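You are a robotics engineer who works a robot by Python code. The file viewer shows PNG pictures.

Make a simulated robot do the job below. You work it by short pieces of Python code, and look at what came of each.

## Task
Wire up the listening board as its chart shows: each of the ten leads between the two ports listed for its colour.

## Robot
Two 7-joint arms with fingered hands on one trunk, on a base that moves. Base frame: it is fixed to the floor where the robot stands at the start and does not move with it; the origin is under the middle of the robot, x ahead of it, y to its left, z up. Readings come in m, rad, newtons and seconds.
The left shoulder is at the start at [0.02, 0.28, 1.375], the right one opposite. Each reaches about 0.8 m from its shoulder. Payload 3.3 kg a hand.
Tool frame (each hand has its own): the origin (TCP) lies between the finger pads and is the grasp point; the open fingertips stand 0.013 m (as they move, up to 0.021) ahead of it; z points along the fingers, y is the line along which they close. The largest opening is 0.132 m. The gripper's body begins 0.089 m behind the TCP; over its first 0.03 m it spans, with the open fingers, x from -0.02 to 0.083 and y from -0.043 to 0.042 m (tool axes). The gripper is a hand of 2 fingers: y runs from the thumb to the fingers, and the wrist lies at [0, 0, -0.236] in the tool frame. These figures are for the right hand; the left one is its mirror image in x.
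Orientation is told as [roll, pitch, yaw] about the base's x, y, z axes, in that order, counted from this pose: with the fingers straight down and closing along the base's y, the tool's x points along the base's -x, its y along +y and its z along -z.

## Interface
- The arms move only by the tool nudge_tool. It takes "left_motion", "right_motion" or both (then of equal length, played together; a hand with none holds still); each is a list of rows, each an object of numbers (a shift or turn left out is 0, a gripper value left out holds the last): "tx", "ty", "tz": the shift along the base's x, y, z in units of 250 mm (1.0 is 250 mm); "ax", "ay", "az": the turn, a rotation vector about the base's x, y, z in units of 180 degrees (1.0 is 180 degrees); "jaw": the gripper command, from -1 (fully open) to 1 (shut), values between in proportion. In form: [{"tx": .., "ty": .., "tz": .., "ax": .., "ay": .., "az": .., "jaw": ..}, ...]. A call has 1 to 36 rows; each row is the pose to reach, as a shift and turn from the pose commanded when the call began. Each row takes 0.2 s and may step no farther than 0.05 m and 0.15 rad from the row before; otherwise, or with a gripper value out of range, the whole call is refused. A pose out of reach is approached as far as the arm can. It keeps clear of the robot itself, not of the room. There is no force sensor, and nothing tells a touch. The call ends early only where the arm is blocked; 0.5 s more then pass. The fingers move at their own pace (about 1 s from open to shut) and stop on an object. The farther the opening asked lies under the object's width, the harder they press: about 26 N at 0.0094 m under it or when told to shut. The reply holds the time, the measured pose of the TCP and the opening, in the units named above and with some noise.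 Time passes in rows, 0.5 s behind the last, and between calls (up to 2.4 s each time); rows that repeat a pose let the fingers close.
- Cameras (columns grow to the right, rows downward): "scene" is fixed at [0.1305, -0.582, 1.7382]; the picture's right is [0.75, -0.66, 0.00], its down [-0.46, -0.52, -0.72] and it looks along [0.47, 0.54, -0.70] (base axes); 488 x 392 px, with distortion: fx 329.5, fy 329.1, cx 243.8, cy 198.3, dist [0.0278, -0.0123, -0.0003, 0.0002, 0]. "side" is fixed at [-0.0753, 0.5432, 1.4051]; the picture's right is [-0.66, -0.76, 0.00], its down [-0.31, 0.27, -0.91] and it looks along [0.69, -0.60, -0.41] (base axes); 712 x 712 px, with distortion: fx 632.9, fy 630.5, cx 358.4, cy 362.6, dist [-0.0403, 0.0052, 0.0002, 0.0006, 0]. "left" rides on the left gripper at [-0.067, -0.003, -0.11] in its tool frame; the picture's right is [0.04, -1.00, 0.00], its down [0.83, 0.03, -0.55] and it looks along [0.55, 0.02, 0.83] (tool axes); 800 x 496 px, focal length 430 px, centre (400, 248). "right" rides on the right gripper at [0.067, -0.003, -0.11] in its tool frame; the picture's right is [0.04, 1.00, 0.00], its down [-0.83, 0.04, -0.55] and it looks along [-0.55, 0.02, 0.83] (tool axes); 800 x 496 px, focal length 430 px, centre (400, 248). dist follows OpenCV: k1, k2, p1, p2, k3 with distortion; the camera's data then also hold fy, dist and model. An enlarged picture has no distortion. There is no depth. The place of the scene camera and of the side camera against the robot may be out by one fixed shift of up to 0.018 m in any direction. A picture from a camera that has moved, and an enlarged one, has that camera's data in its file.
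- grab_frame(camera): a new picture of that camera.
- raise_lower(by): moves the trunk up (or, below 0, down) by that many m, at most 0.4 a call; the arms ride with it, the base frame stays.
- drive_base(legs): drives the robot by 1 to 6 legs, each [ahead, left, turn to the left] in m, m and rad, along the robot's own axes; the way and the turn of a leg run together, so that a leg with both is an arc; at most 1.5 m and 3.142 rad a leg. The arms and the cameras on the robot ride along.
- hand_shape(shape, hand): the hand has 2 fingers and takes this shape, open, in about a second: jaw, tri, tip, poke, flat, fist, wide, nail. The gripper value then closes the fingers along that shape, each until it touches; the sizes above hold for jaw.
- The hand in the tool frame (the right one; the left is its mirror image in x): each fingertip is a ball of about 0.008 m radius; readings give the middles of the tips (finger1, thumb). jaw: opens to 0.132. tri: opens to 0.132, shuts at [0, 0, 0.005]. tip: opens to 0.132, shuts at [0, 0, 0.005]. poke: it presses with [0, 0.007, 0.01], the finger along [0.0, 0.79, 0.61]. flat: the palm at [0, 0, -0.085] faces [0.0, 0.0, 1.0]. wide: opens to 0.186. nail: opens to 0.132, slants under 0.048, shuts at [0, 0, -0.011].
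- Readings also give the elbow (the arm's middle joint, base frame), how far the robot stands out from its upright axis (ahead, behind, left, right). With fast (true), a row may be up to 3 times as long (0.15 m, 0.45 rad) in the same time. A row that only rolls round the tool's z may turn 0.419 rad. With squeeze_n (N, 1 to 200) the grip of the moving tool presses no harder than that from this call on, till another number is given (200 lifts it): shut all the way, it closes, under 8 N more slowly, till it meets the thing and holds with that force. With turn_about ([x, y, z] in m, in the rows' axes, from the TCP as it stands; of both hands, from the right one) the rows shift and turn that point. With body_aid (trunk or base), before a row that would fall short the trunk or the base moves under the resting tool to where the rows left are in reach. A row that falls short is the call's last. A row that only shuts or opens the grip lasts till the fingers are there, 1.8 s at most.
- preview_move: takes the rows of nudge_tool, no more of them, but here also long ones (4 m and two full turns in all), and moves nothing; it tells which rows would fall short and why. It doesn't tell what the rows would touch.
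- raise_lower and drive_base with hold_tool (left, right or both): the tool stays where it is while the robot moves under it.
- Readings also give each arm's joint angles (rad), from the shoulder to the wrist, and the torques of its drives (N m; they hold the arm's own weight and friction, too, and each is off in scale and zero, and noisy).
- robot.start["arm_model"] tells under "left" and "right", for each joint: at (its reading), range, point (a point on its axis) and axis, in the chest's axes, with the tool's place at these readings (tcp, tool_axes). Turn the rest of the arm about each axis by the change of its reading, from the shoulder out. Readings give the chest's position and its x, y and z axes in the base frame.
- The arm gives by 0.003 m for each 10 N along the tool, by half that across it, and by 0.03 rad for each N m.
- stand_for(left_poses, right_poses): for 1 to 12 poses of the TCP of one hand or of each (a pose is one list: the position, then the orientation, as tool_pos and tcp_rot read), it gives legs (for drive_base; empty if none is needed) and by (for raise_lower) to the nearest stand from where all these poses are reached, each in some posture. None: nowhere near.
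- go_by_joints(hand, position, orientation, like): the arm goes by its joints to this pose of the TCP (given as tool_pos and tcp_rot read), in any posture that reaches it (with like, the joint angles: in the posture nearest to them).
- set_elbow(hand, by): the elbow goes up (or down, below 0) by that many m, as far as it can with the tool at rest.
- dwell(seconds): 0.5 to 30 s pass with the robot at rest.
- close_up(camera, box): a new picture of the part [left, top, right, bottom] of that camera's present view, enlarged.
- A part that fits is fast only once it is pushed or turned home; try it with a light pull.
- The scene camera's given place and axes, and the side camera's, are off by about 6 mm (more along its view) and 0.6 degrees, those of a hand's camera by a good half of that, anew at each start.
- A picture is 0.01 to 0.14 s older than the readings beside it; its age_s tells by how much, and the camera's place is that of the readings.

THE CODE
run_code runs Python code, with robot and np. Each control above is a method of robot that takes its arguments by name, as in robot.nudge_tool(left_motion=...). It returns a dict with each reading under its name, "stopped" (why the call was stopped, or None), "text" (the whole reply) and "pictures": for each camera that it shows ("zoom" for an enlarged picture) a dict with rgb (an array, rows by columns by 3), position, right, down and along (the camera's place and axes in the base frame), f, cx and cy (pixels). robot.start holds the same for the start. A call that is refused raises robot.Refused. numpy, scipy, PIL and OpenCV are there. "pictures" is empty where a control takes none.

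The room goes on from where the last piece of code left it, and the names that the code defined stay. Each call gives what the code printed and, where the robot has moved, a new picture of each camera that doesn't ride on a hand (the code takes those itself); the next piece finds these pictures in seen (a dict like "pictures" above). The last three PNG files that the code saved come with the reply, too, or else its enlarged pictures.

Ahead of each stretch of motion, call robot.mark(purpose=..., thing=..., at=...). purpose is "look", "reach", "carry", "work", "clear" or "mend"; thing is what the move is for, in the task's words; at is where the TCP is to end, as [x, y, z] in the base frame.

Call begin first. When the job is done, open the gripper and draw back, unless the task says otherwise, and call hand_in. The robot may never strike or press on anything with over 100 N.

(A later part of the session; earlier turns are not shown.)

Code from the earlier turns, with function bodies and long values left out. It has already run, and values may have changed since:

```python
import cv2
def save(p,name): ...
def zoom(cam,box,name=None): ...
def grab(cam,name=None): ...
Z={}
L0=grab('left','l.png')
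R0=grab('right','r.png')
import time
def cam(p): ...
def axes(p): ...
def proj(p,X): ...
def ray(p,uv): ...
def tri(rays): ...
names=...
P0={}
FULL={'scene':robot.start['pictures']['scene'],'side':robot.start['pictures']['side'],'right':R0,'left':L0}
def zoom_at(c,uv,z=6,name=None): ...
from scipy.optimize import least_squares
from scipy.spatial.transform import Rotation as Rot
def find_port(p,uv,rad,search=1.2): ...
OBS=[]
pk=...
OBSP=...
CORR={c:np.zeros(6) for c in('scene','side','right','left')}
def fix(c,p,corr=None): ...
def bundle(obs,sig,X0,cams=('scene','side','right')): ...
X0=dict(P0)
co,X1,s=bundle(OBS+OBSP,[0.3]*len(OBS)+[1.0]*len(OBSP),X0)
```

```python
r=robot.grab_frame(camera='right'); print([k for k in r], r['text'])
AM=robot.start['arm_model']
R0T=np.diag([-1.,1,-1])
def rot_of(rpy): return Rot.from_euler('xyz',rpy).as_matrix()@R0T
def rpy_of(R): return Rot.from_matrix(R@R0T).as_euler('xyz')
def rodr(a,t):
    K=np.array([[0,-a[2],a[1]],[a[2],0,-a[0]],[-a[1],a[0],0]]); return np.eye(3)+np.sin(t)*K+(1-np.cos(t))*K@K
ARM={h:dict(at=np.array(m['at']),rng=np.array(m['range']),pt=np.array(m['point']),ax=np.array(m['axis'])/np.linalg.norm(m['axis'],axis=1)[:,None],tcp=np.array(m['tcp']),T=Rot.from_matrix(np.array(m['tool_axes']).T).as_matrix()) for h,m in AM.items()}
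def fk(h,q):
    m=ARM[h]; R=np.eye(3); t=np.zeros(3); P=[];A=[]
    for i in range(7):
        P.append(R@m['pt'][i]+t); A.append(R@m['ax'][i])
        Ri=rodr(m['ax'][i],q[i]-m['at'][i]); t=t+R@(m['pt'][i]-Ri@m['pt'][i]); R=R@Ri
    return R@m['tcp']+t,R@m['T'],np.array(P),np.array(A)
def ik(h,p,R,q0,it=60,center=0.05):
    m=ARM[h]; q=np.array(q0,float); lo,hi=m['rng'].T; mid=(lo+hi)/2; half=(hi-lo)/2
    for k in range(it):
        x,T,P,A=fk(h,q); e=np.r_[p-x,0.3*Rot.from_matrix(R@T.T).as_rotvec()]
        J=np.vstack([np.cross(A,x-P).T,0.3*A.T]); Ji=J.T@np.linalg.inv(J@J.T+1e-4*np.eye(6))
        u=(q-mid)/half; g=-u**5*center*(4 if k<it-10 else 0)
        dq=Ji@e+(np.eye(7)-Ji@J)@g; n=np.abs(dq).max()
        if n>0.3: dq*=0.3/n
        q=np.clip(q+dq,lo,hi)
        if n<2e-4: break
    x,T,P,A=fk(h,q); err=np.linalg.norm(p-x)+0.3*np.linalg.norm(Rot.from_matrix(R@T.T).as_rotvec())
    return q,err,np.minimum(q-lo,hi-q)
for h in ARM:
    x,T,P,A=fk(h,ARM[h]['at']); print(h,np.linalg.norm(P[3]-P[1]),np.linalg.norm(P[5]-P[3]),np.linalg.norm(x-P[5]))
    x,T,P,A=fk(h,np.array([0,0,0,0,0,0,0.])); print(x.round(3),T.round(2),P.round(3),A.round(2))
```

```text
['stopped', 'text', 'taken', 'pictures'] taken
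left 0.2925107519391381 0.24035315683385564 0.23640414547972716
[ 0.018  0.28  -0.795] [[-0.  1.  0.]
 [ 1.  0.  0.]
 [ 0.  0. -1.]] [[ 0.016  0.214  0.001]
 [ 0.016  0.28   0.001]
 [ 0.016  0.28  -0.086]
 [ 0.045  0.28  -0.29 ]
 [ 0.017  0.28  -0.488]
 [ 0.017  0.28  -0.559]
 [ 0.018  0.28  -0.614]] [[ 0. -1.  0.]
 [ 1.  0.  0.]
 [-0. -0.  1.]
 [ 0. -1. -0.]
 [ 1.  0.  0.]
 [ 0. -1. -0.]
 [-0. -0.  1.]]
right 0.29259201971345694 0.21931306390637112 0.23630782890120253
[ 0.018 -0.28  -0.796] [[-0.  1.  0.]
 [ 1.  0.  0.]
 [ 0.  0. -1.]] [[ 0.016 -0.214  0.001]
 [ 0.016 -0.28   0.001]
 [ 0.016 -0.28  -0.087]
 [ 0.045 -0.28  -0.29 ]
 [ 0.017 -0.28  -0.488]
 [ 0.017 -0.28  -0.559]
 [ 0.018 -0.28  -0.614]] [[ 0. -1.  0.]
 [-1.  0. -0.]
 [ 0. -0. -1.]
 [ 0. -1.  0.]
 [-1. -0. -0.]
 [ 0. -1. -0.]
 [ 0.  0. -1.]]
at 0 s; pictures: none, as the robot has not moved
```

```python
UP=np.array([0,0,1.])
PL={}
for n,(k,b,t,*_) in pk.items():
    p=fix('right',Z[k]); o,d=ray(p,np.array(t)+.5); zt=0.7445; T=o+d*(zt-o[2])/d[2]
    v=T-X1[n]; v[2]=0; PL[n]=(X1[n].copy(),v/np.linalg.norm(v)); print(n,X1[n].round(3),'head',round(np.degrees(np.arctan2(v[1],v[0]))),'tip',round(np.linalg.norm(v)*1000,1))
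NB=np.array([0.998,0.0622,0]);NB/=np.linalg.norm(NB)
def graspR(h,d,th):
    d=np.array(d,float); s=np.cross(UP,d); s/=np.linalg.norm(s); u=np.cross(d,s)
    z=d*np.sin(th)-u*np.cos(th); c=d*np.cos(th)+u*np.sin(th); x=c if h=='right' else -c
    return np.array([x,np.cross(z,x),z]).T
rng=np.random.default_rng(0)
SEEDS=[np.array(s) for s in ([0.3,0.4,0,1.2,0,0,0],[0.8,0.8,-0.8,1.2,0,0,1.5],[0.8,0.8,-0.8,1.2,0,0,-1.5],[1.5,0.5,-1.5,1.2,-.5,0.5,1.5],[1.5,0.5,-1.5,1.2,-.5,0.5,-1.5],[0.5,0.2,0.5,1.2,0,0,1.5])]
def best_ik(h,p,R,chest):
    out=None
    for s in SEEDS:
        q,e,m=ik(h,p-chest,R,s,it=40)
        if e<0.002 and (out is None or m.min()>out[1]): out=(q,m.min())
        if out is not None and out[1]>0.3: break
    return out
t=time.time()
for th in (45,55):
  for chest in ([0.15,-0.04,1.15],[0.2,-0.04,1.10]):
    chest=np.array(chest); print('th',th,chest)
    for h in('left','right'):
        s=h+' '
        for n in [k for k in PL if k.endswith('2')]:
            o=best_ik(h,PL[n][0],graspR(h,PL[n][1],np.radians(th)),chest); s+=f"{n}:{'--' if o is None else round(o[1],2)} "
        for n in ('A_FL','A_FRONT','A_FR','S_RL','S_RR','S_FL','S_FR','AER','MIC'):
            o=best_ik(h,X1[n]-0.015*NB,graspR(h,NB,np.radians(th)),chest); s+=f"{n}:{'--' if o is None else round(o[1],2)} "
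        print(s)
print(time.time()-t)
```

```text
red1 [ 0.492 -0.387  0.744] head -112 tip 23.3
red2 [ 0.527 -0.401  0.744] head -111 tip 22.5
white1 [ 0.5   -0.115  0.744] head -95 tip 43.7
white2 [ 0.539 -0.114  0.744] head -99 tip 44.1
black1 [ 0.628 -0.313  0.744] head -101 tip 44.1
black2 [ 0.664 -0.323  0.745] head -101 tip 43.8
grey1 [ 0.6   -0.083  0.744] head -83 tip 44.4
grey2 [ 0.638 -0.079  0.745] head -89 tip 44.2
yellow1 [ 0.776 -0.406  0.744] head -70 tip 21.8
yellow2 [ 0.811 -0.386  0.744] head -71 tip 21.0
orange1 [ 0.78  -0.203  0.745] head 65 tip 28.1
orange2 [ 0.819 -0.217  0.744] head 72 tip 28.4
blue1 [0.754 0.051 0.745] head -97 tip 28.7
blue2 [0.792 0.047 0.745] head -97 tip 28.6
pink1 [0.5   0.279 0.745] head 103 tip 28.2
pink2 [0.538 0.286 0.744] head 93 tip 27.9
purple1 [0.595 0.232 0.747] head 102 tip 43.2
purple2 [0.626 0.239 0.745] head 91 tip 43.7
green1 [0.675 0.103 0.746] head 6 tip 43.7
green2 [0.689 0.149 0.745] head -2 tip 44.0
th 45 [ 0.15 -0.04  1.15]
left red2:-- white2:0.42 black2:-- grey2:0.28 yellow2:-- orange2:-- blue2:-- pink2:-- purple2:0.26 green2:0.37 A_FL:0.22 A_FRONT:-- A_FR:-- S_RL:0.39 S_RR:-- S_FL:0.38 S_FR:-- AER:0.24 MIC:-- 
right red2:-- white2:-- black2:-- grey2:-- yellow2:-- orange2:-- blue2:-- pink2:-- purple2:-- green2:-- A_FL:-- A_FRONT:-- A_FR:0.29 S_RL:-- S_RR:0.42 S_FL:-- S_FR:0.41 AER:-- MIC:0.29 
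th 45 [ 0.2  -0.04  1.1 ]
left red2:-- white2:0.39 black2:-- grey2:0.38 yellow2:-- orange2:-- blue2:-- pink2:0.03 purple2:-- green2:0.42 A_FL:0.47 A_FRONT:-- A_FR:-- S_RL:0.45 S_RR:-- S_FL:0.34 S_FR:-- AER:0.29 MIC:-- 
right red2:0.01 white2:-- black2:0.15 grey2:-- yellow2:-- orange2:-- blue2:-- pink2:-- purple2:-- green2:-- A_FL:-- A_FRONT:0.12 A_FR:0.33 S_RL:-- S_RR:0.45 S_FL:-- S_FR:0.34 AER:-- MIC:0.35 
th 55 [ 0.15 -0.04  1.15]
left red2:-- white2:0.45 black2:-- grey2:0.33 yellow2:-- orange2:-- blue2:-- pink2:-- purple2:-- green2:0.42 A_FL:0.36 A_FRONT:-- A_FR:-- S_RL:0.42 S_RR:-- S_FL:0.44 S_FR:-- AER:0.41 MIC:-- 
right red2:0.08 white2:-- black2:-- grey2:-- yellow2:-- orange2:-- blue2:-- pink2:-- purple2:-- green2:-- A_FL:-- A_FRONT:-- A_FR:0.31 S_RL:-- S_RR:0.46 S_FL:-- S_FR:0.44 AER:-- MIC:0.31 
th 55 [ 0.2  -0.04  1.1 ]
left red2:-- white2:0.34 black2:-- grey2:0.47 yellow2:-- orange2:-- blue2:-- pink2:-- purple2:-- green2:0.48 A_FL:0.36 A_FRONT:0.06 A_FR:-- S_RL:0.34 S_RR:-- S_FL:0.4 S_FR:-- AER:0.32 MIC:-- 
right red2:-- white2:-- black2:0.14 grey2:-- yellow2:-- orange2:-- blue2:-- pink2:-- purple2:-- green2:-- A_FL:-- A_FRONT:0.24 A_FR:0.4 S_RL:-- S_RR:0.3 S_FL:-- S_FR:0.39 AER:-- MIC:0.38 
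15.01715087890625
at 0 s; pictures: none, as the robot has not moved
```

```python
def on_z(c,p,uv,z):
    o,d=ray(fix(c,p),uv); return (o+d*(z-o[2])/d[2]).round(3)
print('table corners',[on_z('right',R0,uv,0.738) for uv in[(168,125),(636,117),(228,318),(578,312)]])
print('table corners side',[on_z('side',FULL['side'],uv,0.738) for uv in[(571,455),(231,712),(50,503)]])
print('leg feet',[on_z('right',R0,uv,0) for uv in[(287,76),(514,72),(110,68)]],on_z('side',FULL['side'],(490,695),0),on_z('side',FULL['side'],(608,588),0))
print('wall foot',[on_z('right',R0,uv,0) for uv in[(655,10),(635,100),(10,212)]],[on_z('left',L0,uv,0) for uv in[(215,10),(365,450)]])
print('base',[on_z('left',L0,uv,0.25) for uv in[(455,52),(372,110),(546,100),(380,200)]])
print('column',[on_z('left',L0,uv,z) for uv,z in[((400,128),.45),((540,122),.45),((420,180),.6),((550,177),.6),((447,257),.75),((562,255),.75)]])
a=zoom('left',[330,0,630,400],'a.png')
a=zoom('scene',[0,200,260,392],'b.png')
a=zoom('side',[440,380,712,712],'c.png')
```

```text
table corners [array([ 0.455, -0.469,  0.738]), array([0.408, 0.326, 0.738]), array([ 0.9  , -0.446,  0.738]), array([0.848, 0.348, 0.738])]
table corners side [array([ 0.451, -0.468,  0.738]), array([0.397, 0.328, 0.738]), array([0.951, 0.364, 0.738])]
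leg feet [array([ 0.531, -0.435,  0.   ]), array([0.487, 0.297, 0.   ]), array([ 0.531, -0.999,  0.   ])] [ 0.534 -0.428  0.   ] [ 0.533 -0.996  0.   ]
wall foot [array([0.295, 0.685, 0.   ]), array([0.558, 0.717, 0.   ]), array([ 1.081, -1.562,  0.   ])] [array([0.4  , 0.709, 0.   ]), array([-1.902,  0.454,  0.   ])]
base [array([0.299, 0.02 , 0.25 ]), array([0.159, 0.245, 0.25 ]), array([ 0.168, -0.234,  0.25 ]), array([-0.121,  0.241,  0.25 ])]
column [array([0.17 , 0.167, 0.45 ]), array([ 0.172, -0.163,  0.45 ]), array([0.104, 0.126, 0.6  ]), array([ 0.1  , -0.154,  0.6  ]), array([0.003, 0.079, 0.75 ]), array([-0.001, -0.15 ,  0.75 ])]
at 0 s; pictures: a.png, b.png, c.png
```

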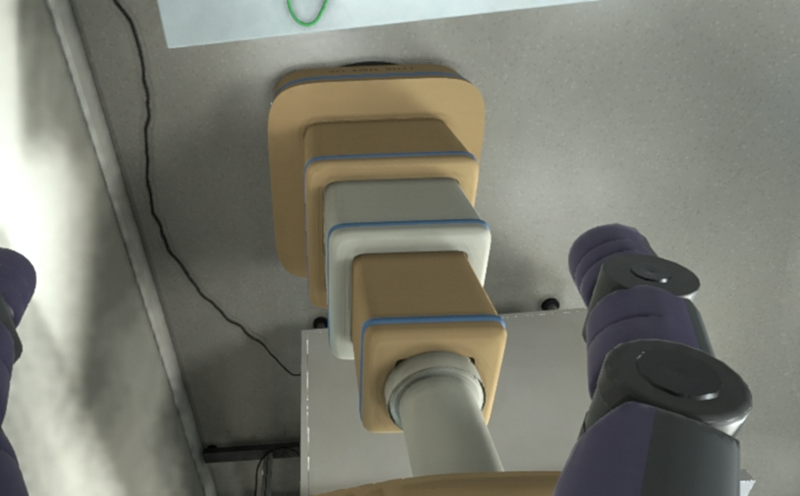

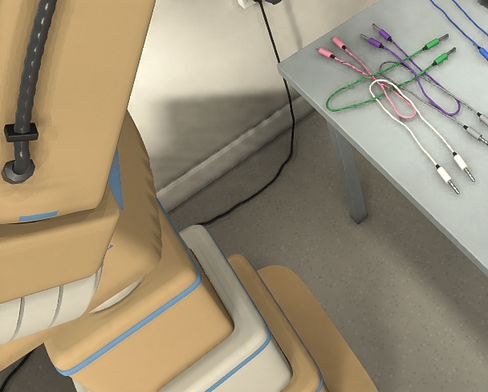

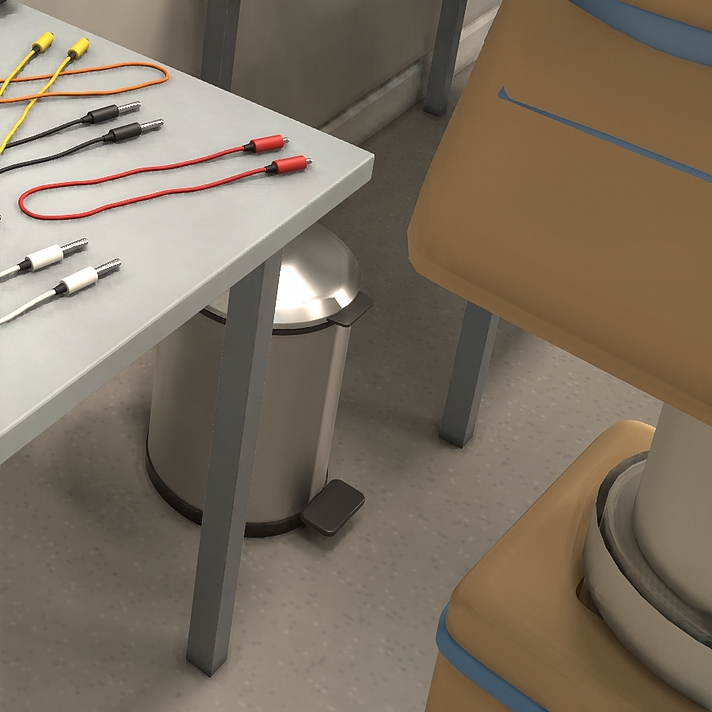

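```python
import os; print(os.cpu_count())
def bfk(h,Q):
    m=ARM[h]; N=len(Q); R=np.tile(np.eye(3),(N,1,1)); t=np.zeros((N,3)); P=np.zeros((N,7,3));A=np.zeros((N,7,3))
    for i in range(7):
        a=m['ax'][i]; P[:,i]=R@m['pt'][i]+t; A[:,i]=R@a
        K=np.array([[0,-a[2],a[1]],[a[2],0,-a[0]],[-a[1],a[0],0]]); d=(Q[:,i]-m['at'][i])[:,None,None]
        Ri=np.eye(3)+np.sin(d)*K+(1-np.cos(d))*(K@K)
        t=t+np.einsum('nij,nj->ni',R,m['pt'][i]-Ri@m['pt'][i]); R=R@Ri
    return R@m['tcp']+t,R@m['T'],P,A
def bik(h,p,R,Q0,it=30,marg=0.12):
    m=ARM[h]; lo,hi=m['rng'].T; lo=lo+marg; hi=hi-marg; lo[3]=0.35; Q=np.clip(np.array(Q0,float),lo,hi); act=np.arange(len(Q)); err=np.ones(len(Q))
    for k in range(it):
        q=Q[act]; x,T,P,A=bfk(h,q); e=np.c_[p[act]-x,0.3*Rot.from_matrix(R[act]@T.transpose(0,2,1)).as_rotvec()]
        err[act]=np.linalg.norm(e,axis=1); keep=err[act]>5e-4
        if k>12: keep&=err[act]<0.06
        act=act[keep]
        if len(act)==0: break
        q,x,P,A,e=q[keep],x[keep],P[keep],A[keep],e[keep]
        J=np.concatenate([np.cross(A,x[:,None]-P),0.3*A],2).transpose(0,2,1)
        for rep in range(2):
            dq=np.einsum('nji,nj->ni',J,np.linalg.solve(J@J.transpose(0,2,1)+3e-4*np.eye(6),e[...,None])[...,0])
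            if rep==0: J=J*~(((q<=lo)&(dq<0))|((q>=hi)&(dq>0)))[:,None,:]
        n=np.abs(dq).max(1,keepdims=True); Q[act]=np.clip(q+dq*np.minimum(1,0.5/n),lo,hi)
    return Q,err
def gR(h,d,th,mode):
    R=graspR(h,d,th)
    return R if mode=='above' else R@np.diag([-1.,-1,1])
def to_chest(st,p,R):
    st=np.atleast_2d(st); Rz=Rot.from_euler('z',-st[:,2:3]).as_matrix()
    return np.einsum('nij,nj->ni',Rz,p-np.c_[st[:,0],st[:,1],st[:,3]]),Rz@R
def reach(h,st,p,R):
    pc,Rc=to_chest(st,p,R); ok=np.zeros(len(pc),bool); w=pc-0.236*Rc[:,:,2]-ARM[h]['pt'][1]
    cand=np.linalg.norm(w,axis=1)<0.57
    for s in ([0.5,0.5,-0.4,1.0,0,0,1.5],[0.5,0.5,-0.4,1.0,0,0,-1.5],[1.5,0.6,-1.4,1.0,-.5,0.5,1.5],[1.5,0.6,-1.4,1.0,-.5,0.5,-1.5]):
        i=np.nonzero(cand&~ok)[0]
        if len(i)==0: break
        Q,e=bik(h,pc[i],Rc[i],np.tile(s,(len(i),1))); ok[i[e<1e-3]]=True
    return ok
import itertools
ST=np.array(list(itertools.product([0.12,0.2],np.arange(-0.3,0.21,0.1),[-0.6,-0.3,0,0.3,0.6],[1.08,1.16,1.24])))
LEADS={'black':('R_AER','AER'),'white':('A_FL','S_FL'),'grey':('A_FR','S_FR'),'green':('A_RL','S_RL'),'purple':('A_RR','S_RR'),'blue':('A_FRONT','R_FRONT'),'orange':('A_REAR','R_REAR'),'pink':('R_MIC','MIC'),'red':('A_12','P_AMP'),'yellow':('R_12','P_RADIO')}
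RE={}
t=time.time()
for mode,th in(('above',50),('behind',33)):
    for h in('left','right'):
        for n in PL:
            if n.endswith('2'): RE[mode,h,n]=reach(h,ST,PL[n][0],gR(h,PL[n][1],np.radians(th),mode))
        for n in names: RE[mode,h,n]=reach(h,ST,X1[n]-0.015*NB,gR(h,NB,np.radians(th),mode))
    print(mode,time.time()-t)
    for c,(a,b) in LEADS.items():
        print(c,[ (h,int(RE[mode,h,c+'2'].sum()),int((RE[mode,h,a]&RE[mode,h,b]).sum()),int((RE[mode,h,c+'2']&RE[mode,h,a]&RE[mode,h,b]).sum())) for h in('left','right')])
```

```text
2
above 11.35596227645874
black [('left', 29, 89, 26), ('right', 41, 51, 35)]
white [('left', 97, 86, 86), ('right', 7, 38, 6)]
grey [('left', 83, 31, 31), ('right', 10, 83, 9)]
green [('left', 131, 81, 78), ('right', 42, 33, 31)]
purple [('left', 42, 26, 20), ('right', 42, 77, 40)]
blue [('left', 15, 64, 12), ('right', 1, 70, 1)]
orange [('left', 1, 58, 1), ('right', 29, 76, 24)]
pink [('left', 50, 44, 27), ('right', 46, 90, 44)]
red [('left', 35, 62, 34), ('right', 52, 60, 39)]
yellow [('left', 11, 76, 8), ('right', 33, 70, 30)]
behind 20.31850528717041
black [('left', 30, 60, 23), ('right', 47, 38, 28)]
white [('left', 96, 71, 69), ('right', 33, 28, 19)]
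grey [('left', 85, 23, 23), ('right', 21, 72, 18)]
green [('left', 121, 67, 65), ('right', 38, 27, 27)]
purple [('left', 62, 21, 16), ('right', 37, 65, 34)]
blue [('left', 27, 52, 22), ('right', 2, 55, 2)]
orange [('left', 2, 47, 1), ('right', 34, 59, 28)]
pink [('left', 86, 34, 28), ('right', 35, 65, 30)]
red [('left', 32, 46, 26), ('right', 77, 46, 37)]
yellow [('left', 8, 53, 5), ('right', 37, 49, 26)]
at 0 s; pictures: none, as the robot has not moved
```

```python
for mode in('above','behind'):
    C=np.array([[ (RE[mode,h,c+'2']&RE[mode,h,a]&RE[mode,h,b]) for h in('left','right')] for c,(a,b) in LEADS.items()]) # lead,hand,stand
    any_=C.any(1); cs=list(LEADS)
    o=np.argsort(-any_.sum(0))[:12]
    print(mode)
    for i in o: print(ST[i].round(2),[c+':'+''.join(x for x,y in zip('LR',C[k,:,i]) if y) for k,c in enumerate(cs) if any_[k,i]])
    M=any_.T; cov=(M[:,None,:]|M[None,:,:]).sum(2); print('best pair',cov.max(),(cov==cov.max()).sum()//2)
    I,J=np.nonzero(cov==cov.max()); d=np.linalg.norm((ST[I]-ST[J])*[1,1,.4,1],axis=1)
    for k in np.argsort(d)[:12:2]:
        for i in(I[k],J[k]): print('   ',ST[i].round(2),[c+':'+''.join(x for x,y in zip('LR',C[kk,:,i]) if y) for kk,c in enumerate(cs) if any_[kk,i]])
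        print()
```

```text
above
[ 0.12 -0.3  -0.6   1.16] ['black:L', 'white:L', 'grey:L', 'green:L', 'purple:L', 'pink:L', 'red:L', 'yellow:L']
[0.12 0.   0.6  1.08] ['black:R', 'grey:R', 'green:R', 'purple:R', 'orange:R', 'pink:R', 'red:R', 'yellow:R']
[ 0.2  -0.2  -0.6   1.16] ['black:L', 'white:L', 'grey:L', 'green:L', 'purple:L', 'blue:L', 'pink:L', 'red:L']
[ 0.2  -0.3  -0.6   1.24] ['black:L', 'white:L', 'grey:L', 'green:L', 'purple:L', 'pink:L', 'red:L', 'yellow:L']
[ 0.2  -0.3  -0.6   1.16] ['black:L', 'white:L', 'grey:L', 'green:L', 'purple:L', 'pink:L', 'red:L', 'yellow:L']
[ 0.2  -0.3  -0.3   1.08] ['black:L', 'white:L', 'grey:L', 'green:L', 'purple:L', 'pink:L', 'red:L', 'yellow:L']
[ 0.2  -0.3  -0.6   1.08] ['black:L', 'white:L', 'grey:L', 'green:L', 'purple:L', 'orange:L', 'red:L', 'yellow:L']
[ 0.2  -0.3  -0.3   1.16] ['black:L', 'white:L', 'grey:L', 'green:L', 'purple:L', 'pink:L', 'red:L', 'yellow:L']
[0.2  0.   0.6  1.24] ['black:R', 'grey:R', 'green:R', 'purple:R', 'orange:R', 'pink:R', 'red:R', 'yellow:R']
[0.12 0.   0.6  1.16] ['black:R', 'grey:R', 'green:R', 'purple:R', 'pink:R', 'red:R', 'yellow:R']
[ 0.12 -0.3  -0.6   1.24] ['black:L', 'white:L', 'grey:L', 'green:L', 'purple:L', 'pink:L', 'red:L']
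[ 0.12 -0.2  -0.6   1.16] ['black:L', 'white:L', 'grey:L', 'green:L', 'purple:L', 'pink:L', 'red:L']
best pair 10 41
    [ 0.2  -0.2  -0.6   1.16] ['black:L', 'white:L', 'grey:L', 'green:L', 'purple:L', 'blue:L', 'pink:L', 'red:L']
    [ 0.2  -0.3  -0.6   1.08] ['black:L', 'white:L', 'grey:L', 'green:L', 'purple:L', 'orange:L', 'red:L', 'yellow:L']

    [0.12 0.   0.6  1.08] ['black:R', 'grey:R', 'green:R', 'purple:R', 'orange:R', 'pink:R', 'red:R', 'yellow:R']
    [ 0.2   0.   -0.3   1.08] ['white:L', 'green:L', 'blue:L']

    [ 0.2  -0.1   0.3   1.16] ['white:L', 'orange:R', 'yellow:R']
    [ 0.2  -0.2  -0.6   1.16] ['black:L', 'white:L', 'grey:L', 'green:L', 'purple:L', 'blue:L', 'pink:L', 'red:L']

    [ 0.2  -0.2  -0.6   1.16] ['black:L', 'white:L', 'grey:L', 'green:L', 'purple:L', 'blue:L', 'pink:L', 'red:L']
    [ 0.2  -0.1   0.3   1.08] ['white:L', 'orange:R', 'yellow:R']

    [ 0.2  -0.1  -0.3   1.08] ['black:L', 'white:L', 'green:L', 'blue:L', 'red:L']
    [0.12 0.   0.6  1.08] ['black:R', 'grey:R', 'green:R', 'purple:R', 'orange:R', 'pink:R', 'red:R', 'yellow:R']

    [ 0.2   0.   -0.3   1.08] ['white:L', 'green:L', 'blue:L']
    [0.2  0.   0.6  1.24] ['black:R', 'grey:R', 'green:R', 'purple:R', 'orange:R', 'pink:R', 'red:R', 'yellow:R']

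behind
[ 0.2  -0.3  -0.6   1.16] ['black:L', 'white:L', 'grey:L', 'green:L', 'purple:L', 'blue:L', 'orange:L', 'pink:L', 'yellow:L']
[ 0.12 -0.3  -0.6   1.16] ['black:L', 'white:L', 'grey:L', 'green:L', 'purple:L', 'pink:L', 'red:L', 'yellow:L']
[ 0.2  -0.3  -0.3   1.08] ['black:L', 'white:L', 'grey:L', 'green:L', 'purple:L', 'pink:L', 'red:L', 'yellow:L']
[ 0.2  -0.2  -0.6   1.24] ['black:L', 'white:L', 'grey:L', 'green:L', 'purple:L', 'blue:L', 'pink:L', 'red:L']
[ 0.2  -0.2  -0.6   1.16] ['black:L', 'white:L', 'grey:L', 'green:L', 'purple:L', 'blue:L', 'pink:L', 'red:L']
[0.2  0.1  0.6  1.16] ['black:R', 'white:R', 'grey:R', 'green:R', 'purple:R', 'orange:R', 'pink:R', 'yellow:R']
[0.2  0.1  0.6  1.24] ['black:R', 'white:R', 'green:R', 'purple:R', 'orange:R', 'pink:R', 'red:R', 'yellow:R']
[0.2  0.2  0.6  1.16] ['black:R', 'white:R', 'green:R', 'purple:R', 'blue:R', 'orange:R', 'pink:R', 'red:R']
[0.2  0.1  0.3  1.16] ['black:R', 'white:R', 'green:R', 'purple:R', 'orange:R', 'pink:R', 'red:R', 'yellow:R']
[0.12 0.1  0.6  1.16] ['black:R', 'white:R', 'green:R', 'purple:R', 'pink:R', 'red:R', 'yellow:R']
[ 0.2  -0.3  -0.3   1.16] ['black:L', 'white:L', 'grey:L', 'green:L', 'purple:L', 'pink:L', 'red:L']
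[ 0.2  -0.3  -0.6   1.24] ['black:L', 'white:L', 'grey:L', 'green:L', 'purple:L', 'pink:L', 'yellow:L']
best pair 10 163
    [ 0.12 -0.3  -0.6   1.16] ['black:L', 'white:L', 'grey:L', 'green:L', 'purple:L', 'pink:L', 'red:L', 'yellow:L']
    [ 0.2  -0.3  -0.6   1.16] ['black:L', 'white:L', 'grey:L', 'green:L', 'purple:L', 'blue:L', 'orange:L', 'pink:L', 'yellow:L']

    [0.2  0.1  0.6  1.16] ['black:R', 'white:R', 'grey:R', 'green:R', 'purple:R', 'orange:R', 'pink:R', 'yellow:R']
    [0.2  0.2  0.6  1.16] ['black:R', 'white:R', 'green:R', 'purple:R', 'blue:R', 'orange:R', 'pink:R', 'red:R']

    [0.2  0.1  0.6  1.08] ['black:R', 'white:R', 'grey:R', 'green:R', 'purple:R', 'yellow:R']
    [0.2  0.2  0.6  1.08] ['black:R', 'green:R', 'purple:R', 'blue:R', 'orange:R', 'pink:R', 'red:R']

    [ 0.2  -0.2  -0.6   1.16] ['black:L', 'white:L', 'grey:L', 'green:L', 'purple:L', 'blue:L', 'pink:L', 'red:L']
    [ 0.2  -0.3  -0.6   1.16] ['black:L', 'white:L', 'grey:L', 'green:L', 'purple:L', 'blue:L', 'orange:L', 'pink:L', 'yellow:L']

    [ 0.12 -0.3  -0.6   1.24] ['black:L', 'white:L', 'grey:L', 'green:L', 'purple:L', 'pink:L', 'red:L']
    [ 0.2  -0.3  -0.6   1.16] ['black:L', 'white:L', 'grey:L', 'green:L', 'purple:L', 'blue:L', 'orange:L', 'pink:L', 'yellow:L']

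    [ 0.2  -0.3  -0.6   1.16] ['black:L', 'white:L', 'grey:L', 'green:L', 'purple:L', 'blue:L', 'orange:L', 'pink:L', 'yellow:L']
    [ 0.2  -0.3  -0.3   1.16] ['black:L', 'white:L', 'grey:L', 'green:L', 'purple:L', 'pink:L', 'red:L']
at 0 s; pictures: none, as the robot has not moved
```

```python
Lz=zoom('left',[330,0,630,400]); Cz=zoom('scene',[0,200,260,392]); Sz=zoom('side',[440,380,712,712])
print(tri([ray(fix('left',Lz),(364,324)),ray(fix('side',Sz),(442,625))]))
print(tri([ray(fix('left',Lz),(505,321)),ray(fix('scene',Cz),(198,278))]))
print(tri([ray(fix('left',Lz),(489,227)),ray(fix('scene',Cz),(272,333))]))
print(tri([ray(fix('left',Lz),(476,160)),ray(fix('scene',Cz),(322,385))]))
# chest lower front-left corner
print(tri([ray(fix('left',L0),(368,410)),ray(fix('side',Sz),(410,255))]))
a=zoom('left',[400,130,600,280],'a.png');print(cam(a))
b=zoom('scene',[20,290,200,392],'b.png');print(cam(b))
```

```text
(array([0.09359571, 0.09032543, 0.89324866]), [np.float64(0.0018708533012192793), np.float64(0.0018708533012193114)])
(array([ 0.09289061, -0.08835493,  0.89560156]), [np.float64(0.0018067320205750164), np.float64(0.0018067320205749494)])
(array([ 0.13116323, -0.12345591,  0.68936366]), [np.float64(0.0024399745987331686), np.float64(0.0024399745987332706)])
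(array([ 0.15788226, -0.16146505,  0.45394697]), [np.float64(0.0012728571480293447), np.float64(0.0012728571480293378)])
(array([0.08422758, 0.20527907, 1.15806784]), [np.float64(0.00045156641650764834), np.float64(0.0004515664165077687)])
{'position': array([0.499 , 0.1538, 1.4565]), 'right': array([-3.830e-02, -9.992e-01, -6.000e-04]), 'down': array([-0.8315,  0.0316,  0.5547]), 'along': array([-0.5542,  0.0217, -0.8321]), 'f': 1421.5, 'cx': 69.3, 'cy': 390.2, 'age_s': 0.037}
{'position': array([ 0.1305, -0.582 ,  1.7382]), 'right': array([ 0.7523, -0.6588,  0.    ]), 'down': array([-0.4596, -0.5248, -0.7165]), 'along': array([ 0.472 ,  0.539 , -0.6976]), 'f': 903.5, 'cx': 607.0, 'cy': -151.6, 'age_s': 0.058}
at 0 s; pictures: a.png, b.png
```

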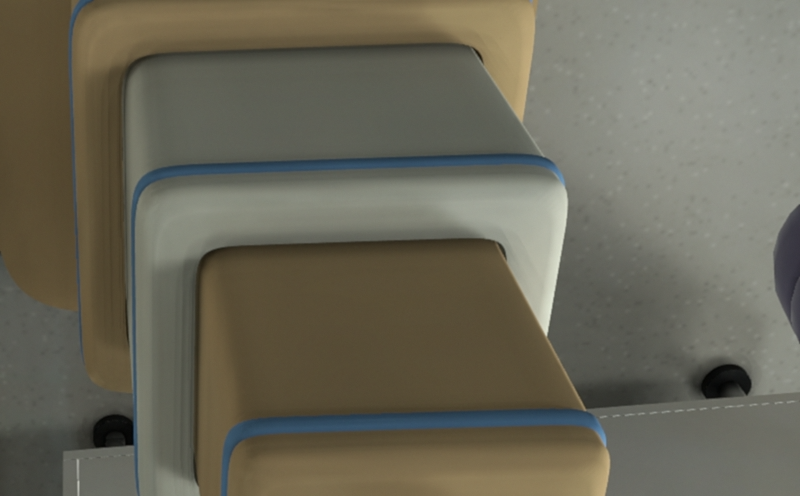

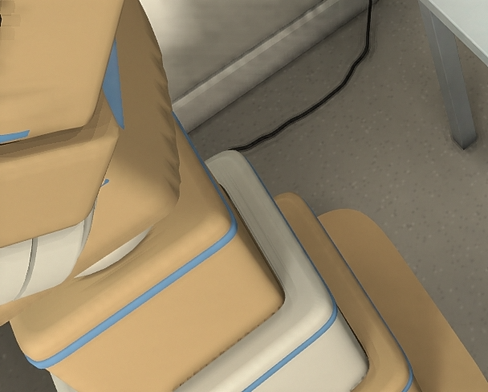

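```python
TH=np.radians(33)
def base_clear(st):
    out=[]
    for leg in([0.531,-0.433],[0.487,0.297]):
        d=np.array(leg)-st[:,:2]; c,s=np.cos(st[:,2]),np.sin(st[:,2]); u=np.abs(np.c_[c*d[:,0]+s*d[:,1],-s*d[:,0]+c*d[:,1]])-[0.29-0.08,0.245-0.08]
        out.append(np.linalg.norm(np.maximum(u,0),axis=1)-0.08-0.025)
    edge=0.427-0.06*st[:,1]-st[:,0]-0.1*(np.abs(np.cos(st[:,2]))+np.abs(np.sin(st[:,2])))
    return np.minimum(np.min(out,0),edge)
ST2=np.array(list(itertools.product([0.16,0.19,0.22,0.25],[-0.36,-0.32,-0.28,-0.24,-0.2,-0.16],[-0.9,-0.75,-0.6,-0.45,-0.3],[1.10,1.14,1.18,1.22,1.26])))
ST2=ST2[base_clear(ST2)>0.035];print(len(ST2))
R2={}
for n in PL:
    R_=gR('left',PL[n][1],TH,'behind'); R2[n]=reach('left',ST2,PL[n][0],R_)&reach('left',ST2,PL[n][0]+[0,0,.07],R_)
for n in names:
    R_=gR('left',NB,TH,'behind'); R2[n]=reach('left',ST2,X1[n]-0.01*NB,R_)&reach('left',ST2,X1[n]-0.09*NB,R_)
M=np.array(list(R2.values())); o=np.argsort(-M.sum(0))[:25]
for i in o: print(ST2[i].round(2),base_clear(ST2[i:i+1]).round(3),[k for k in R2 if not R2[k][i]])
```

```text
340
code13:24: RuntimeWarning: divide by zero encountered in divide
  n=np.abs(dq).max(1,keepdims=True); Q[act]=np.clip(q+dq*np.minimum(1,0.5/n),lo,hi)
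[ 0.19 -0.28 -0.6   1.22] [0.053] ['orange2', 'blue2']
[ 0.16 -0.28 -0.75  1.22] [0.061] ['blue2', 'MIC']
[ 0.22 -0.24 -0.45  1.22] [0.049] ['yellow2', 'orange1', 'orange2']
[ 0.16 -0.36 -0.45  1.18] [0.051] ['orange2', 'blue1', 'blue2']
[ 0.19 -0.32 -0.3   1.14] [0.044] ['orange2', 'blue1', 'blue2']
[ 0.19 -0.32 -0.45  1.22] [0.041] ['orange2', 'blue1', 'blue2']
[ 0.19 -0.24 -0.45  1.14] [0.076] ['white1', 'orange2', 'pink1']
[ 0.16 -0.24 -0.75  1.22] [0.088] ['orange2', 'blue2', 'MIC']
[ 0.16 -0.32 -0.6   1.18] [0.055] ['blue1', 'blue2', 'P_AMP']
[ 0.16 -0.32 -0.6   1.22] [0.055] ['orange2', 'blue1', 'blue2']
[ 0.16 -0.28 -0.75  1.18] [0.061] ['white1', 'blue2', 'MIC']
[ 0.19 -0.24 -0.6   1.22] [0.075] ['orange2', 'P_RADIO', 'P_AMP']
[ 0.16 -0.24 -0.6   1.18] [0.1] ['white1', 'orange2', 'blue2', 'P_AMP']
[ 0.16 -0.24 -0.75  1.26] [0.088] ['orange2', 'blue1', 'blue2', 'P_AMP']
[ 0.22 -0.24 -0.45  1.18] [0.049] ['white1', 'orange2', 'pink1', 'AER']
[ 0.16 -0.36 -0.3   1.14] [0.061] ['yellow2', 'orange2', 'blue1', 'blue2']
[ 0.16 -0.32 -0.45  1.14] [0.068] ['orange2', 'blue1', 'blue2', 'P_RADIO']
[ 0.19 -0.32 -0.3   1.1 ] [0.044] ['white1', 'orange2', 'blue1', 'blue2']
[ 0.19 -0.32 -0.45  1.14] [0.041] ['white1', 'orange1', 'blue2', 'P_AMP']
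[ 0.19 -0.32 -0.45  1.18] [0.041] ['orange1', 'orange2', 'blue1', 'blue2']
[ 0.19 -0.24 -0.6   1.26] [0.075] ['yellow2', 'orange1', 'orange2', 'blue2']
[ 0.19 -0.28 -0.6   1.18] [0.053] ['white1', 'orange1', 'R_REAR', 'P_AMP']
[ 0.19 -0.28 -0.3   1.14] [0.056] ['yellow2', 'orange1', 'orange2', 'blue2']
[ 0.19 -0.28 -0.45  1.18] [0.059] ['white1', 'orange2', 'blue2', 'P_RADIO']
[ 0.19 -0.16 -0.6   1.26] [0.108] ['yellow1', 'yellow2', 'orange1', 'orange2']
at 0 s; pictures: none, as the robot has not moved
```

```python
KIND={'black':'big','white':'big','grey':'big','green':'big','purple':'big','blue':'small','orange':'small','pink':'small','red':'dc','yellow':'dc'}
DIM={'L':0.028,'r':0.0065,'boot':0.010,'big':(0.030,0.003175),'small':(0.014,0.00175),'dc':(0.0095,0.00275)}
def unit(v): v=np.asarray(v,float); return v/np.linalg.norm(v)
def seg_ray_dist(o,D,a,b):
    """distance of rays (o, unit D[n]) from segment ab, and depth along the ray"""
    ts=np.linspace(0,1,25); S=a+ts[:,None]*(b-a)-o; t=D@S.T; d2=(S*S).sum(1)[None]-t*t; i=d2.argmin(1); n=np.arange(len(D))
    return np.sqrt(np.maximum(d2[n,i],0)),t[n,i]
def plug_samples(p,C,d,kind,occ=(),pin=True,dim=None,inner=False):
    dim=dim or DIM; L,r=dim['L'],dim['r']; pl,pr=dim[kind]; o=np.array(p['position']); v=o-C; va=v@d; vp=v-va*d; rho=np.linalg.norm(vp); e1=vp/rho; e2=np.cross(d,e1)
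    X=[];T=[];N=[];lab=[]
    def side(s0,s1,rr,n,l):
        al=np.arccos(min(rr/rho,.99))
        for sg in(1,-1):
            nn=np.cos(al)*e1+sg*np.sin(al)*e2
            for s in np.linspace(s0,s1,n): X.append(C+s*d+rr*nn);T.append(d);N.append(nn);lab.append(l)
    side(-L/2+.0015,L/2-.0015,r,16,0)
    al=np.arccos(min(r/rho,.99)); b=dim.get('bev',0.0002)
    for sg in(1,-1):
        facing=sg*va>L/2
        ph=np.linspace(al+.12,2*np.pi-al-.12,22) if facing else np.linspace(-al+.12,al-.12,22)
        for f in ph:
            nn=np.cos(f)*e1+np.sin(f)*e2; X.append(C+sg*(L/2-b)*d+(r-b)*nn);T.append(np.cross(d,nn));N.append(nn+sg*d);lab.append(1 if sg>0 else 2)
    if pin: side(L/2+.001,L/2+pl-.002,pr,max(3,int(pl/.002)),3)
    X,T,N,lab=map(np.array,(X,T,N,lab))
    D=X-o; dep=np.linalg.norm(D,axis=1); D/=dep[:,None]; keep=np.ones(len(X),bool)
    dist,_=seg_ray_dist(o,D,C+L/2*d,C+(L/2+pl)*d)
    keep&=~((lab!=3)&(dist<pr+.0005))
    dist,_=seg_ray_dist(o,D,C-(L/2+.002)*d,C-(L/2+dim['boot'])*d); keep&=~(dist<0.0045)
    # pin hidden by the body
    for i in np.nonzero(lab==3)[0]:
        q=X[i]-D[i]*np.linspace(0,.05,100)[:,None]-C; s=q@d; rr=np.linalg.norm(q-s[:,None]*d,axis=1)
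        if ((np.abs(s)<L/2)&(rr<r+.0005)).any(): keep[i]=False
    for a,b_,rr in occ:
        dist,t=seg_ray_dist(o,D,a,b_); keep&=~((dist<rr)&(t<dep+0.004))
    X,T,N,lab=X[keep],T[keep],N[keep],lab[keep]
    u=proj(p,X); t2=proj(p,X+1e-4*T)-u; n2=np.c_[-t2[:,1],t2[:,0]]; n2/=np.linalg.norm(n2,axis=1,keepdims=True)+1e-12
    n2*=np.sign(((proj(p,X+1e-4*N)-u)*n2).sum(1))[:,None]
    return X,u,n2,lab
def labim(p):
    if 'lab' not in p: p['lab']=cv2.GaussianBlur(cv2.cvtColor(np.ascontiguousarray(p['rgb']).astype(np.float32)/255,cv2.COLOR_RGB2Lab),(0,0),0.8)
    return p['lab']
def edge_search(p,u,n2,R,wl=0.6):
    im=labim(p); h,w=im.shape[:2]; ts=np.arange(-R-2,R+2.01,0.5); t2=np.c_[-n2[:,1],n2[:,0]]; prof=0
    for k in(-1.5,0,1.5):
        Pp=(u+k*t2)[:,None]+ts[None,:,None]*n2[:,None]-0.5
        prof=prof+cv2.remap(im,Pp[...,0].astype(np.float32),Pp[...,1].astype(np.float32),cv2.INTER_LINEAR,borderMode=cv2.BORDER_REPLICATE)/3
    g=np.linalg.norm((prof[:,4:]-prof[:,:-4])*[wl,1,1],axis=2); tt=ts[2:-2]
    i=(g*np.exp(-.5*(tt/(R*0.9))**2)).argmax(1).clip(1,len(tt)-2); n=np.arange(len(u)); a,b,c=g[n,i-1],g[n,i],g[n,i+1]
    off=tt[i]+np.clip(0.5*(a-c)/(a-2*b+c-1e-9),-1,1)*0.5
    ok=(b>1.2)&(b>=a)&(b>=c)&(u[:,0]>3)&(u[:,0]<w-3)&(u[:,1]>3)&(u[:,1]<h-3)
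    return off,b,ok
def fit_plug(views,C,d,kind,occ=(),steps=(1.5,1.0,.6,.4,.3),prior=(0.003,0.1),pin=True,zfix=None,ret=False):
    C=np.array(C,float); d=unit(d); C0,d0=C.copy(),d.copy()
    for mm in steps:
        data=[]
        for p in views:
            X,u,n2,lab=plug_samples(p,C,d,kind,occ,pin); sc=p['f']/((C-p['position'])@axes(p)[2])/1000
            if len(X)==0: continue
            off,st,ok=edge_search(p,u,n2,max(2.5,mm*sc)); data.append((p,X[ok],(u+off[:,None]*n2)[ok],n2[ok],lab[ok],max(0.35,0.04*sc),sc))
        a=unit(np.cross(d,UP if abs(d[2])<.9 else [1,0,0])); b=np.cross(d,a)
        def pose(x): R=Rot.from_rotvec(x[3]*a+x[4]*b).as_matrix(); return C+x[:3],R
        def f(x):
            Cn,R=pose(x); r=[((proj(p,(X-C)@R.T+Cn)-e)*n2).sum(1)/max(sg,mm*sc*0.15) for p,X,e,n2,lab,sg,sc in data]
            r+=[(Cn-C0)/prior[0],(R@d-d0)/prior[1]]
            return np.concatenate(r)
        def g(x):
            r=f(x); r=np.sign(r)*np.sqrt(np.log1p(r*r)); 
            if zfix is not None: Cn,R=pose(x); r=np.r_[r,(Cn[2]-zfix)/5e-5,(R@d)[2]/0.004]
            return r
        s=least_squares(g,np.zeros(5),x_scale=[1e-3]*3+[.03]*2,diff_step=None); Cn,R=pose(s.x); 
        res=[((proj(p,(X-C)@R.T+Cn)-e)*n2).sum(1)/sc for p,X,e,n2,lab,sg,sc in data]; C,d=Cn,unit(R@d)
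    info=dict(n=[len(r) for r in res],inl=[int((np.abs(r)<0.12).sum()) for r in res],med=[round(float(np.median(np.abs(r))),3) if len(r) else None for r in res],res=res,data=data)
    return C,d,info
def draw_plug(p,C,d,kind,occ=(),info=None,img=None):
    im=np.ascontiguousarray(p['rgb']).astype(np.uint8).copy() if img is None else img
    X,u,n2,lab=plug_samples(p,C,d,kind,occ)
    for q in u: cv2.circle(im,(int(q[0]*16-8),int(q[1]*16-8)),20,(0,255,255),-1,cv2.LINE_AA,4)
    q=proj(p,C+(DIM['L']/2+DIM[kind][0])*d); cv2.drawMarker(im,(int(q[0]),int(q[1])),(255,0,255),cv2.MARKER_CROSS,8,1)
    return im
def crop(im,uv,w=200,h=200,s=1):
    c=cv2.getRectSubPix(im,(int(w/s),int(h/s)),(float(int(uv[0])),float(int(uv[1])))); return cv2.resize(c,(w,h),interpolation=cv2.INTER_CUBIC)
def view_at(c,X,z=6,full=None):
    return fix(c,zoom_at(c,proj(fix(c,full or FULL[c]),X),z))
V0={}
for col in LEADS:
    Xc=(PL[col+'1'][0]+PL[col+'2'][0])/2
    V0[col]=[view_at(c,Xc) for c in('right','side','scene')]
PF={};tiles=[]
for n in PL:
    col=n[:-1]; C,d,info=fit_plug(V0[col],PL[n][0],PL[n][1],KIND[col]); PF[n]=(C,d)
    rr=np.concatenate(info['res'][:2]); lab=np.concatenate([x[4] for x in info['data'][:2]])
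    print(n,C.round(4),'head',round(np.degrees(np.arctan2(d[1],d[0])),1),'pitch',round(np.degrees(np.arcsin(d[2])),1),info['med'],[round(-np.median(rr[lab==k]),2) if (lab==k).any() else None for k in range(4)])
    if n in('red1','white1','grey1','black1','pink2','purple2'): tiles.append(np.vstack([crop(draw_plug(p,C,d,KIND[col]),proj(p,C+.008*d),260,200,1 if i==1 else 1.3) for i,p in enumerate(V0[col])]))
save(np.hstack(tiles),'a.png')
```

```text
red1 [ 0.4914 -0.3873  0.7441] head -111.9 pitch 0.4 [0.026, 0.051, 0.027] [np.float64(-0.02), np.float64(-0.0), np.float64(-0.05), np.float64(-0.06)]
red2 [ 0.5268 -0.4014  0.7441] head -111.5 pitch 0.4 [0.044, 0.039, 0.051] [np.float64(-0.02), np.float64(0.01), np.float64(0.05), np.float64(-0.05)]
white1 [ 0.5002 -0.1159  0.744 ] head -96.0 pitch 0.1 [0.09, 0.079, 0.262] [np.float64(-0.09), np.float64(-0.03), np.float64(0.15), np.float64(-0.05)]
white2 [ 0.5399 -0.1138  0.7439] head -99.8 pitch 0.5 [0.077, 0.028, 0.263] [np.float64(-0.02), np.float64(0.01), np.float64(0.08), np.float64(-0.05)]
black1 [ 0.6276 -0.3147  0.7443] head -103.2 pitch 0.2 [0.044, 0.032, 0.074] [np.float64(-0.03), np.float64(-0.01), np.float64(0.23), np.float64(-0.02)]
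black2 [ 0.6641 -0.3235  0.7444] head -102.1 pitch 0.2 [0.055, 0.03, 0.073] [np.float64(-0.04), np.float64(-0.01), np.float64(0.18), np.float64(-0.03)]
grey1 [ 0.6007 -0.0826  0.7441] head -83.7 pitch 1.0 [0.032, 0.051, 0.142] [np.float64(0.01), np.float64(0.38), np.float64(-0.0), np.float64(-0.04)]
grey2 [ 0.6383 -0.0797  0.7442] head -88.6 pitch -0.4 [0.047, 0.029, 0.06] [np.float64(-0.03), np.float64(-0.0), np.float64(0.2), np.float64(-0.04)]
yellow1 [ 0.7762 -0.4051  0.7438] head -71.5 pitch 2.1 [0.172, 0.049, 0.088] [np.float64(-0.13), np.float64(-0.01), np.float64(0.03), np.float64(-0.27)]
yellow2 [ 0.8108 -0.3856  0.744 ] head -71.2 pitch 2.0 [0.17, 0.05, 0.097] [np.float64(-0.16), np.float64(-0.03), np.float64(0.0), np.float64(-0.18)]
orange1 [ 0.7813 -0.2032  0.7446] head 61.8 pitch -0.8 [0.051, 0.091, 0.071] [np.float64(-0.08), np.float64(0.16), np.float64(0.03), np.float64(0.02)]
orange2 [ 0.8178 -0.2177  0.745 ] head 78.2 pitch 5.5 [0.098, 0.043, 0.269] [np.float64(-0.04), np.float64(-0.03), np.float64(-0.01), np.float64(-0.04)]
blue1 [0.7547 0.0517 0.744 ] head -100.0 pitch 2.9 [0.163, 0.062, 0.171] [np.float64(-0.13), np.float64(-0.03), np.float64(-0.01), np.float64(0.0)]
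blue2 [0.7931 0.0473 0.7437] head -96.3 pitch 0.3 [0.16, 0.056, 0.253] [np.float64(-0.17), np.float64(0.04), np.float64(0.02), np.float64(0.02)]
pink1 [0.4997 0.2789 0.7452] head 106.4 pitch -0.1 [0.039, 0.018, 0.25] [np.float64(-0.01), np.float64(0.01), np.float64(-0.01), np.float64(-0.03)]
pink2 [0.5377 0.2857 0.7443] head 91.4 pitch -0.5 [0.03, 0.017, 0.149] [np.float64(-0.02), np.float64(0.03), np.float64(0.19), np.float64(0.0)]
purple1 [0.5963 0.2324 0.7456] head 100.7 pitch -5.0 [0.058, 0.078, 0.279] [np.float64(-0.08), np.float64(0.02), np.float64(0.02), np.float64(-0.07)]
purple2 [0.6274 0.2392 0.7436] head 91.5 pitch 0.8 [0.103, 0.027, 0.248] [np.float64(-0.1), np.float64(0.0), np.float64(0.09), np.float64(-0.01)]
green1 [0.6752 0.1032 0.7439] head 4.0 pitch -1.1 [0.091, 0.056, 0.273] [np.float64(-0.04), np.float64(0.03), np.float64(0.21), np.float64(-0.05)]
green2 [0.6891 0.1489 0.7438] head -2.1 pitch -0.1 [0.029, 0.038, 0.232] [np.float64(-0.03), np.float64(0.02), np.float64(0.21), np.float64(-0.03)]
at 0 s; pictures: a.png
```

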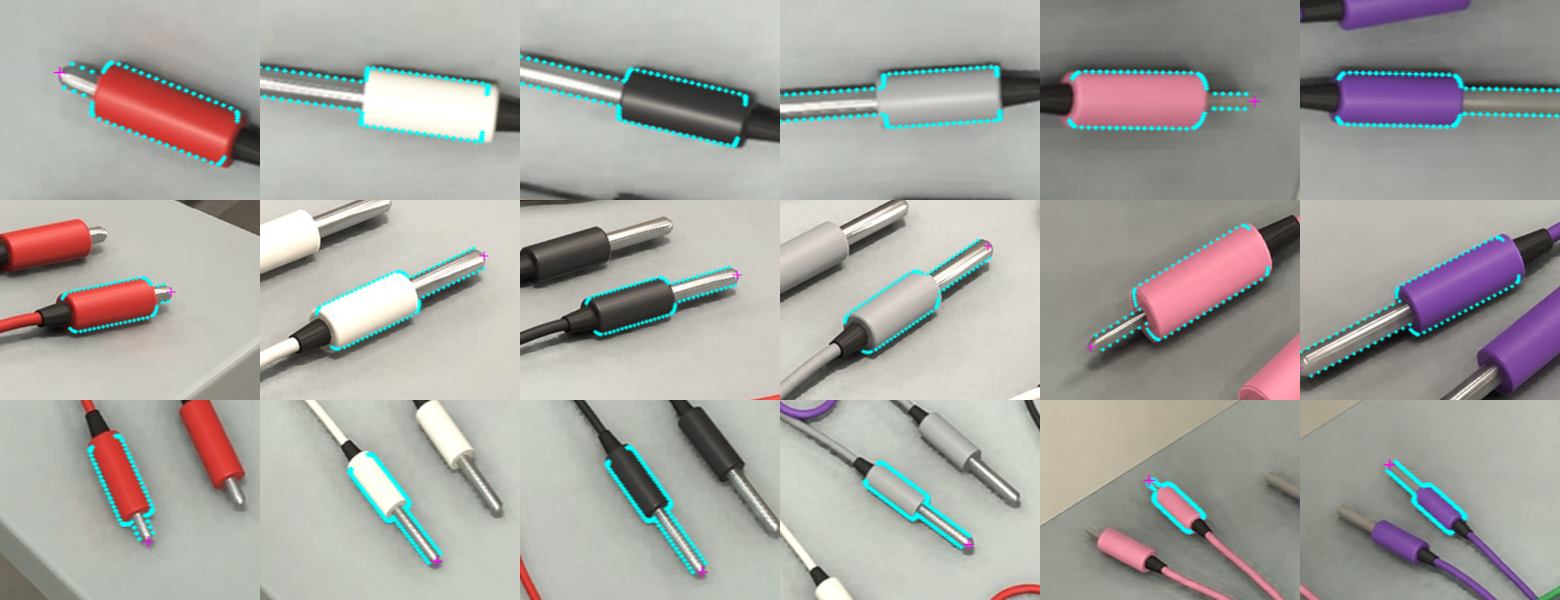

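```python
def rectify(p,C,d,s0=-0.032,s1=0.05,hw=0.011,res=0.0001):
    v=p['position']-C; e2=unit(np.cross(d,v)); S,Tt=np.meshgrid(np.arange(s0,s1,res),np.arange(-hw,hw,res))
    u=proj(p,C+S[...,None]*d+Tt[...,None]*e2)-.5
    im=cv2.remap(np.ascontiguousarray(p['rgb']).astype(np.uint8),u[...,0].astype(np.float32),u[...,1].astype(np.float32),cv2.INTER_CUBIC)
    for s in np.arange(-30,50,5):
        x=int(round((s/1000-s0)/res)); cv2.line(im,(x,0),(x,14 if s%10==0 else 7),(255,0,0),1); cv2.line(im,(x,im.shape[0]-12),(x,im.shape[0]),(255,0,0),1)
        if s%10==0: cv2.putText(im,str(s),(x+2,24),0,.4,(255,0,0),1)
    return im
rows=[]
for a,b in(('red2','yellow2'),('white2','black2'),('pink2','blue2'),('purple2','grey2')):
    rows.append(np.hstack([rectify(V0[n[:-1]][0],*PF[n]) for n in(a,b)]))
save(np.vstack(rows),'a.png')
```

```text
at 0 s; pictures: a.png
```

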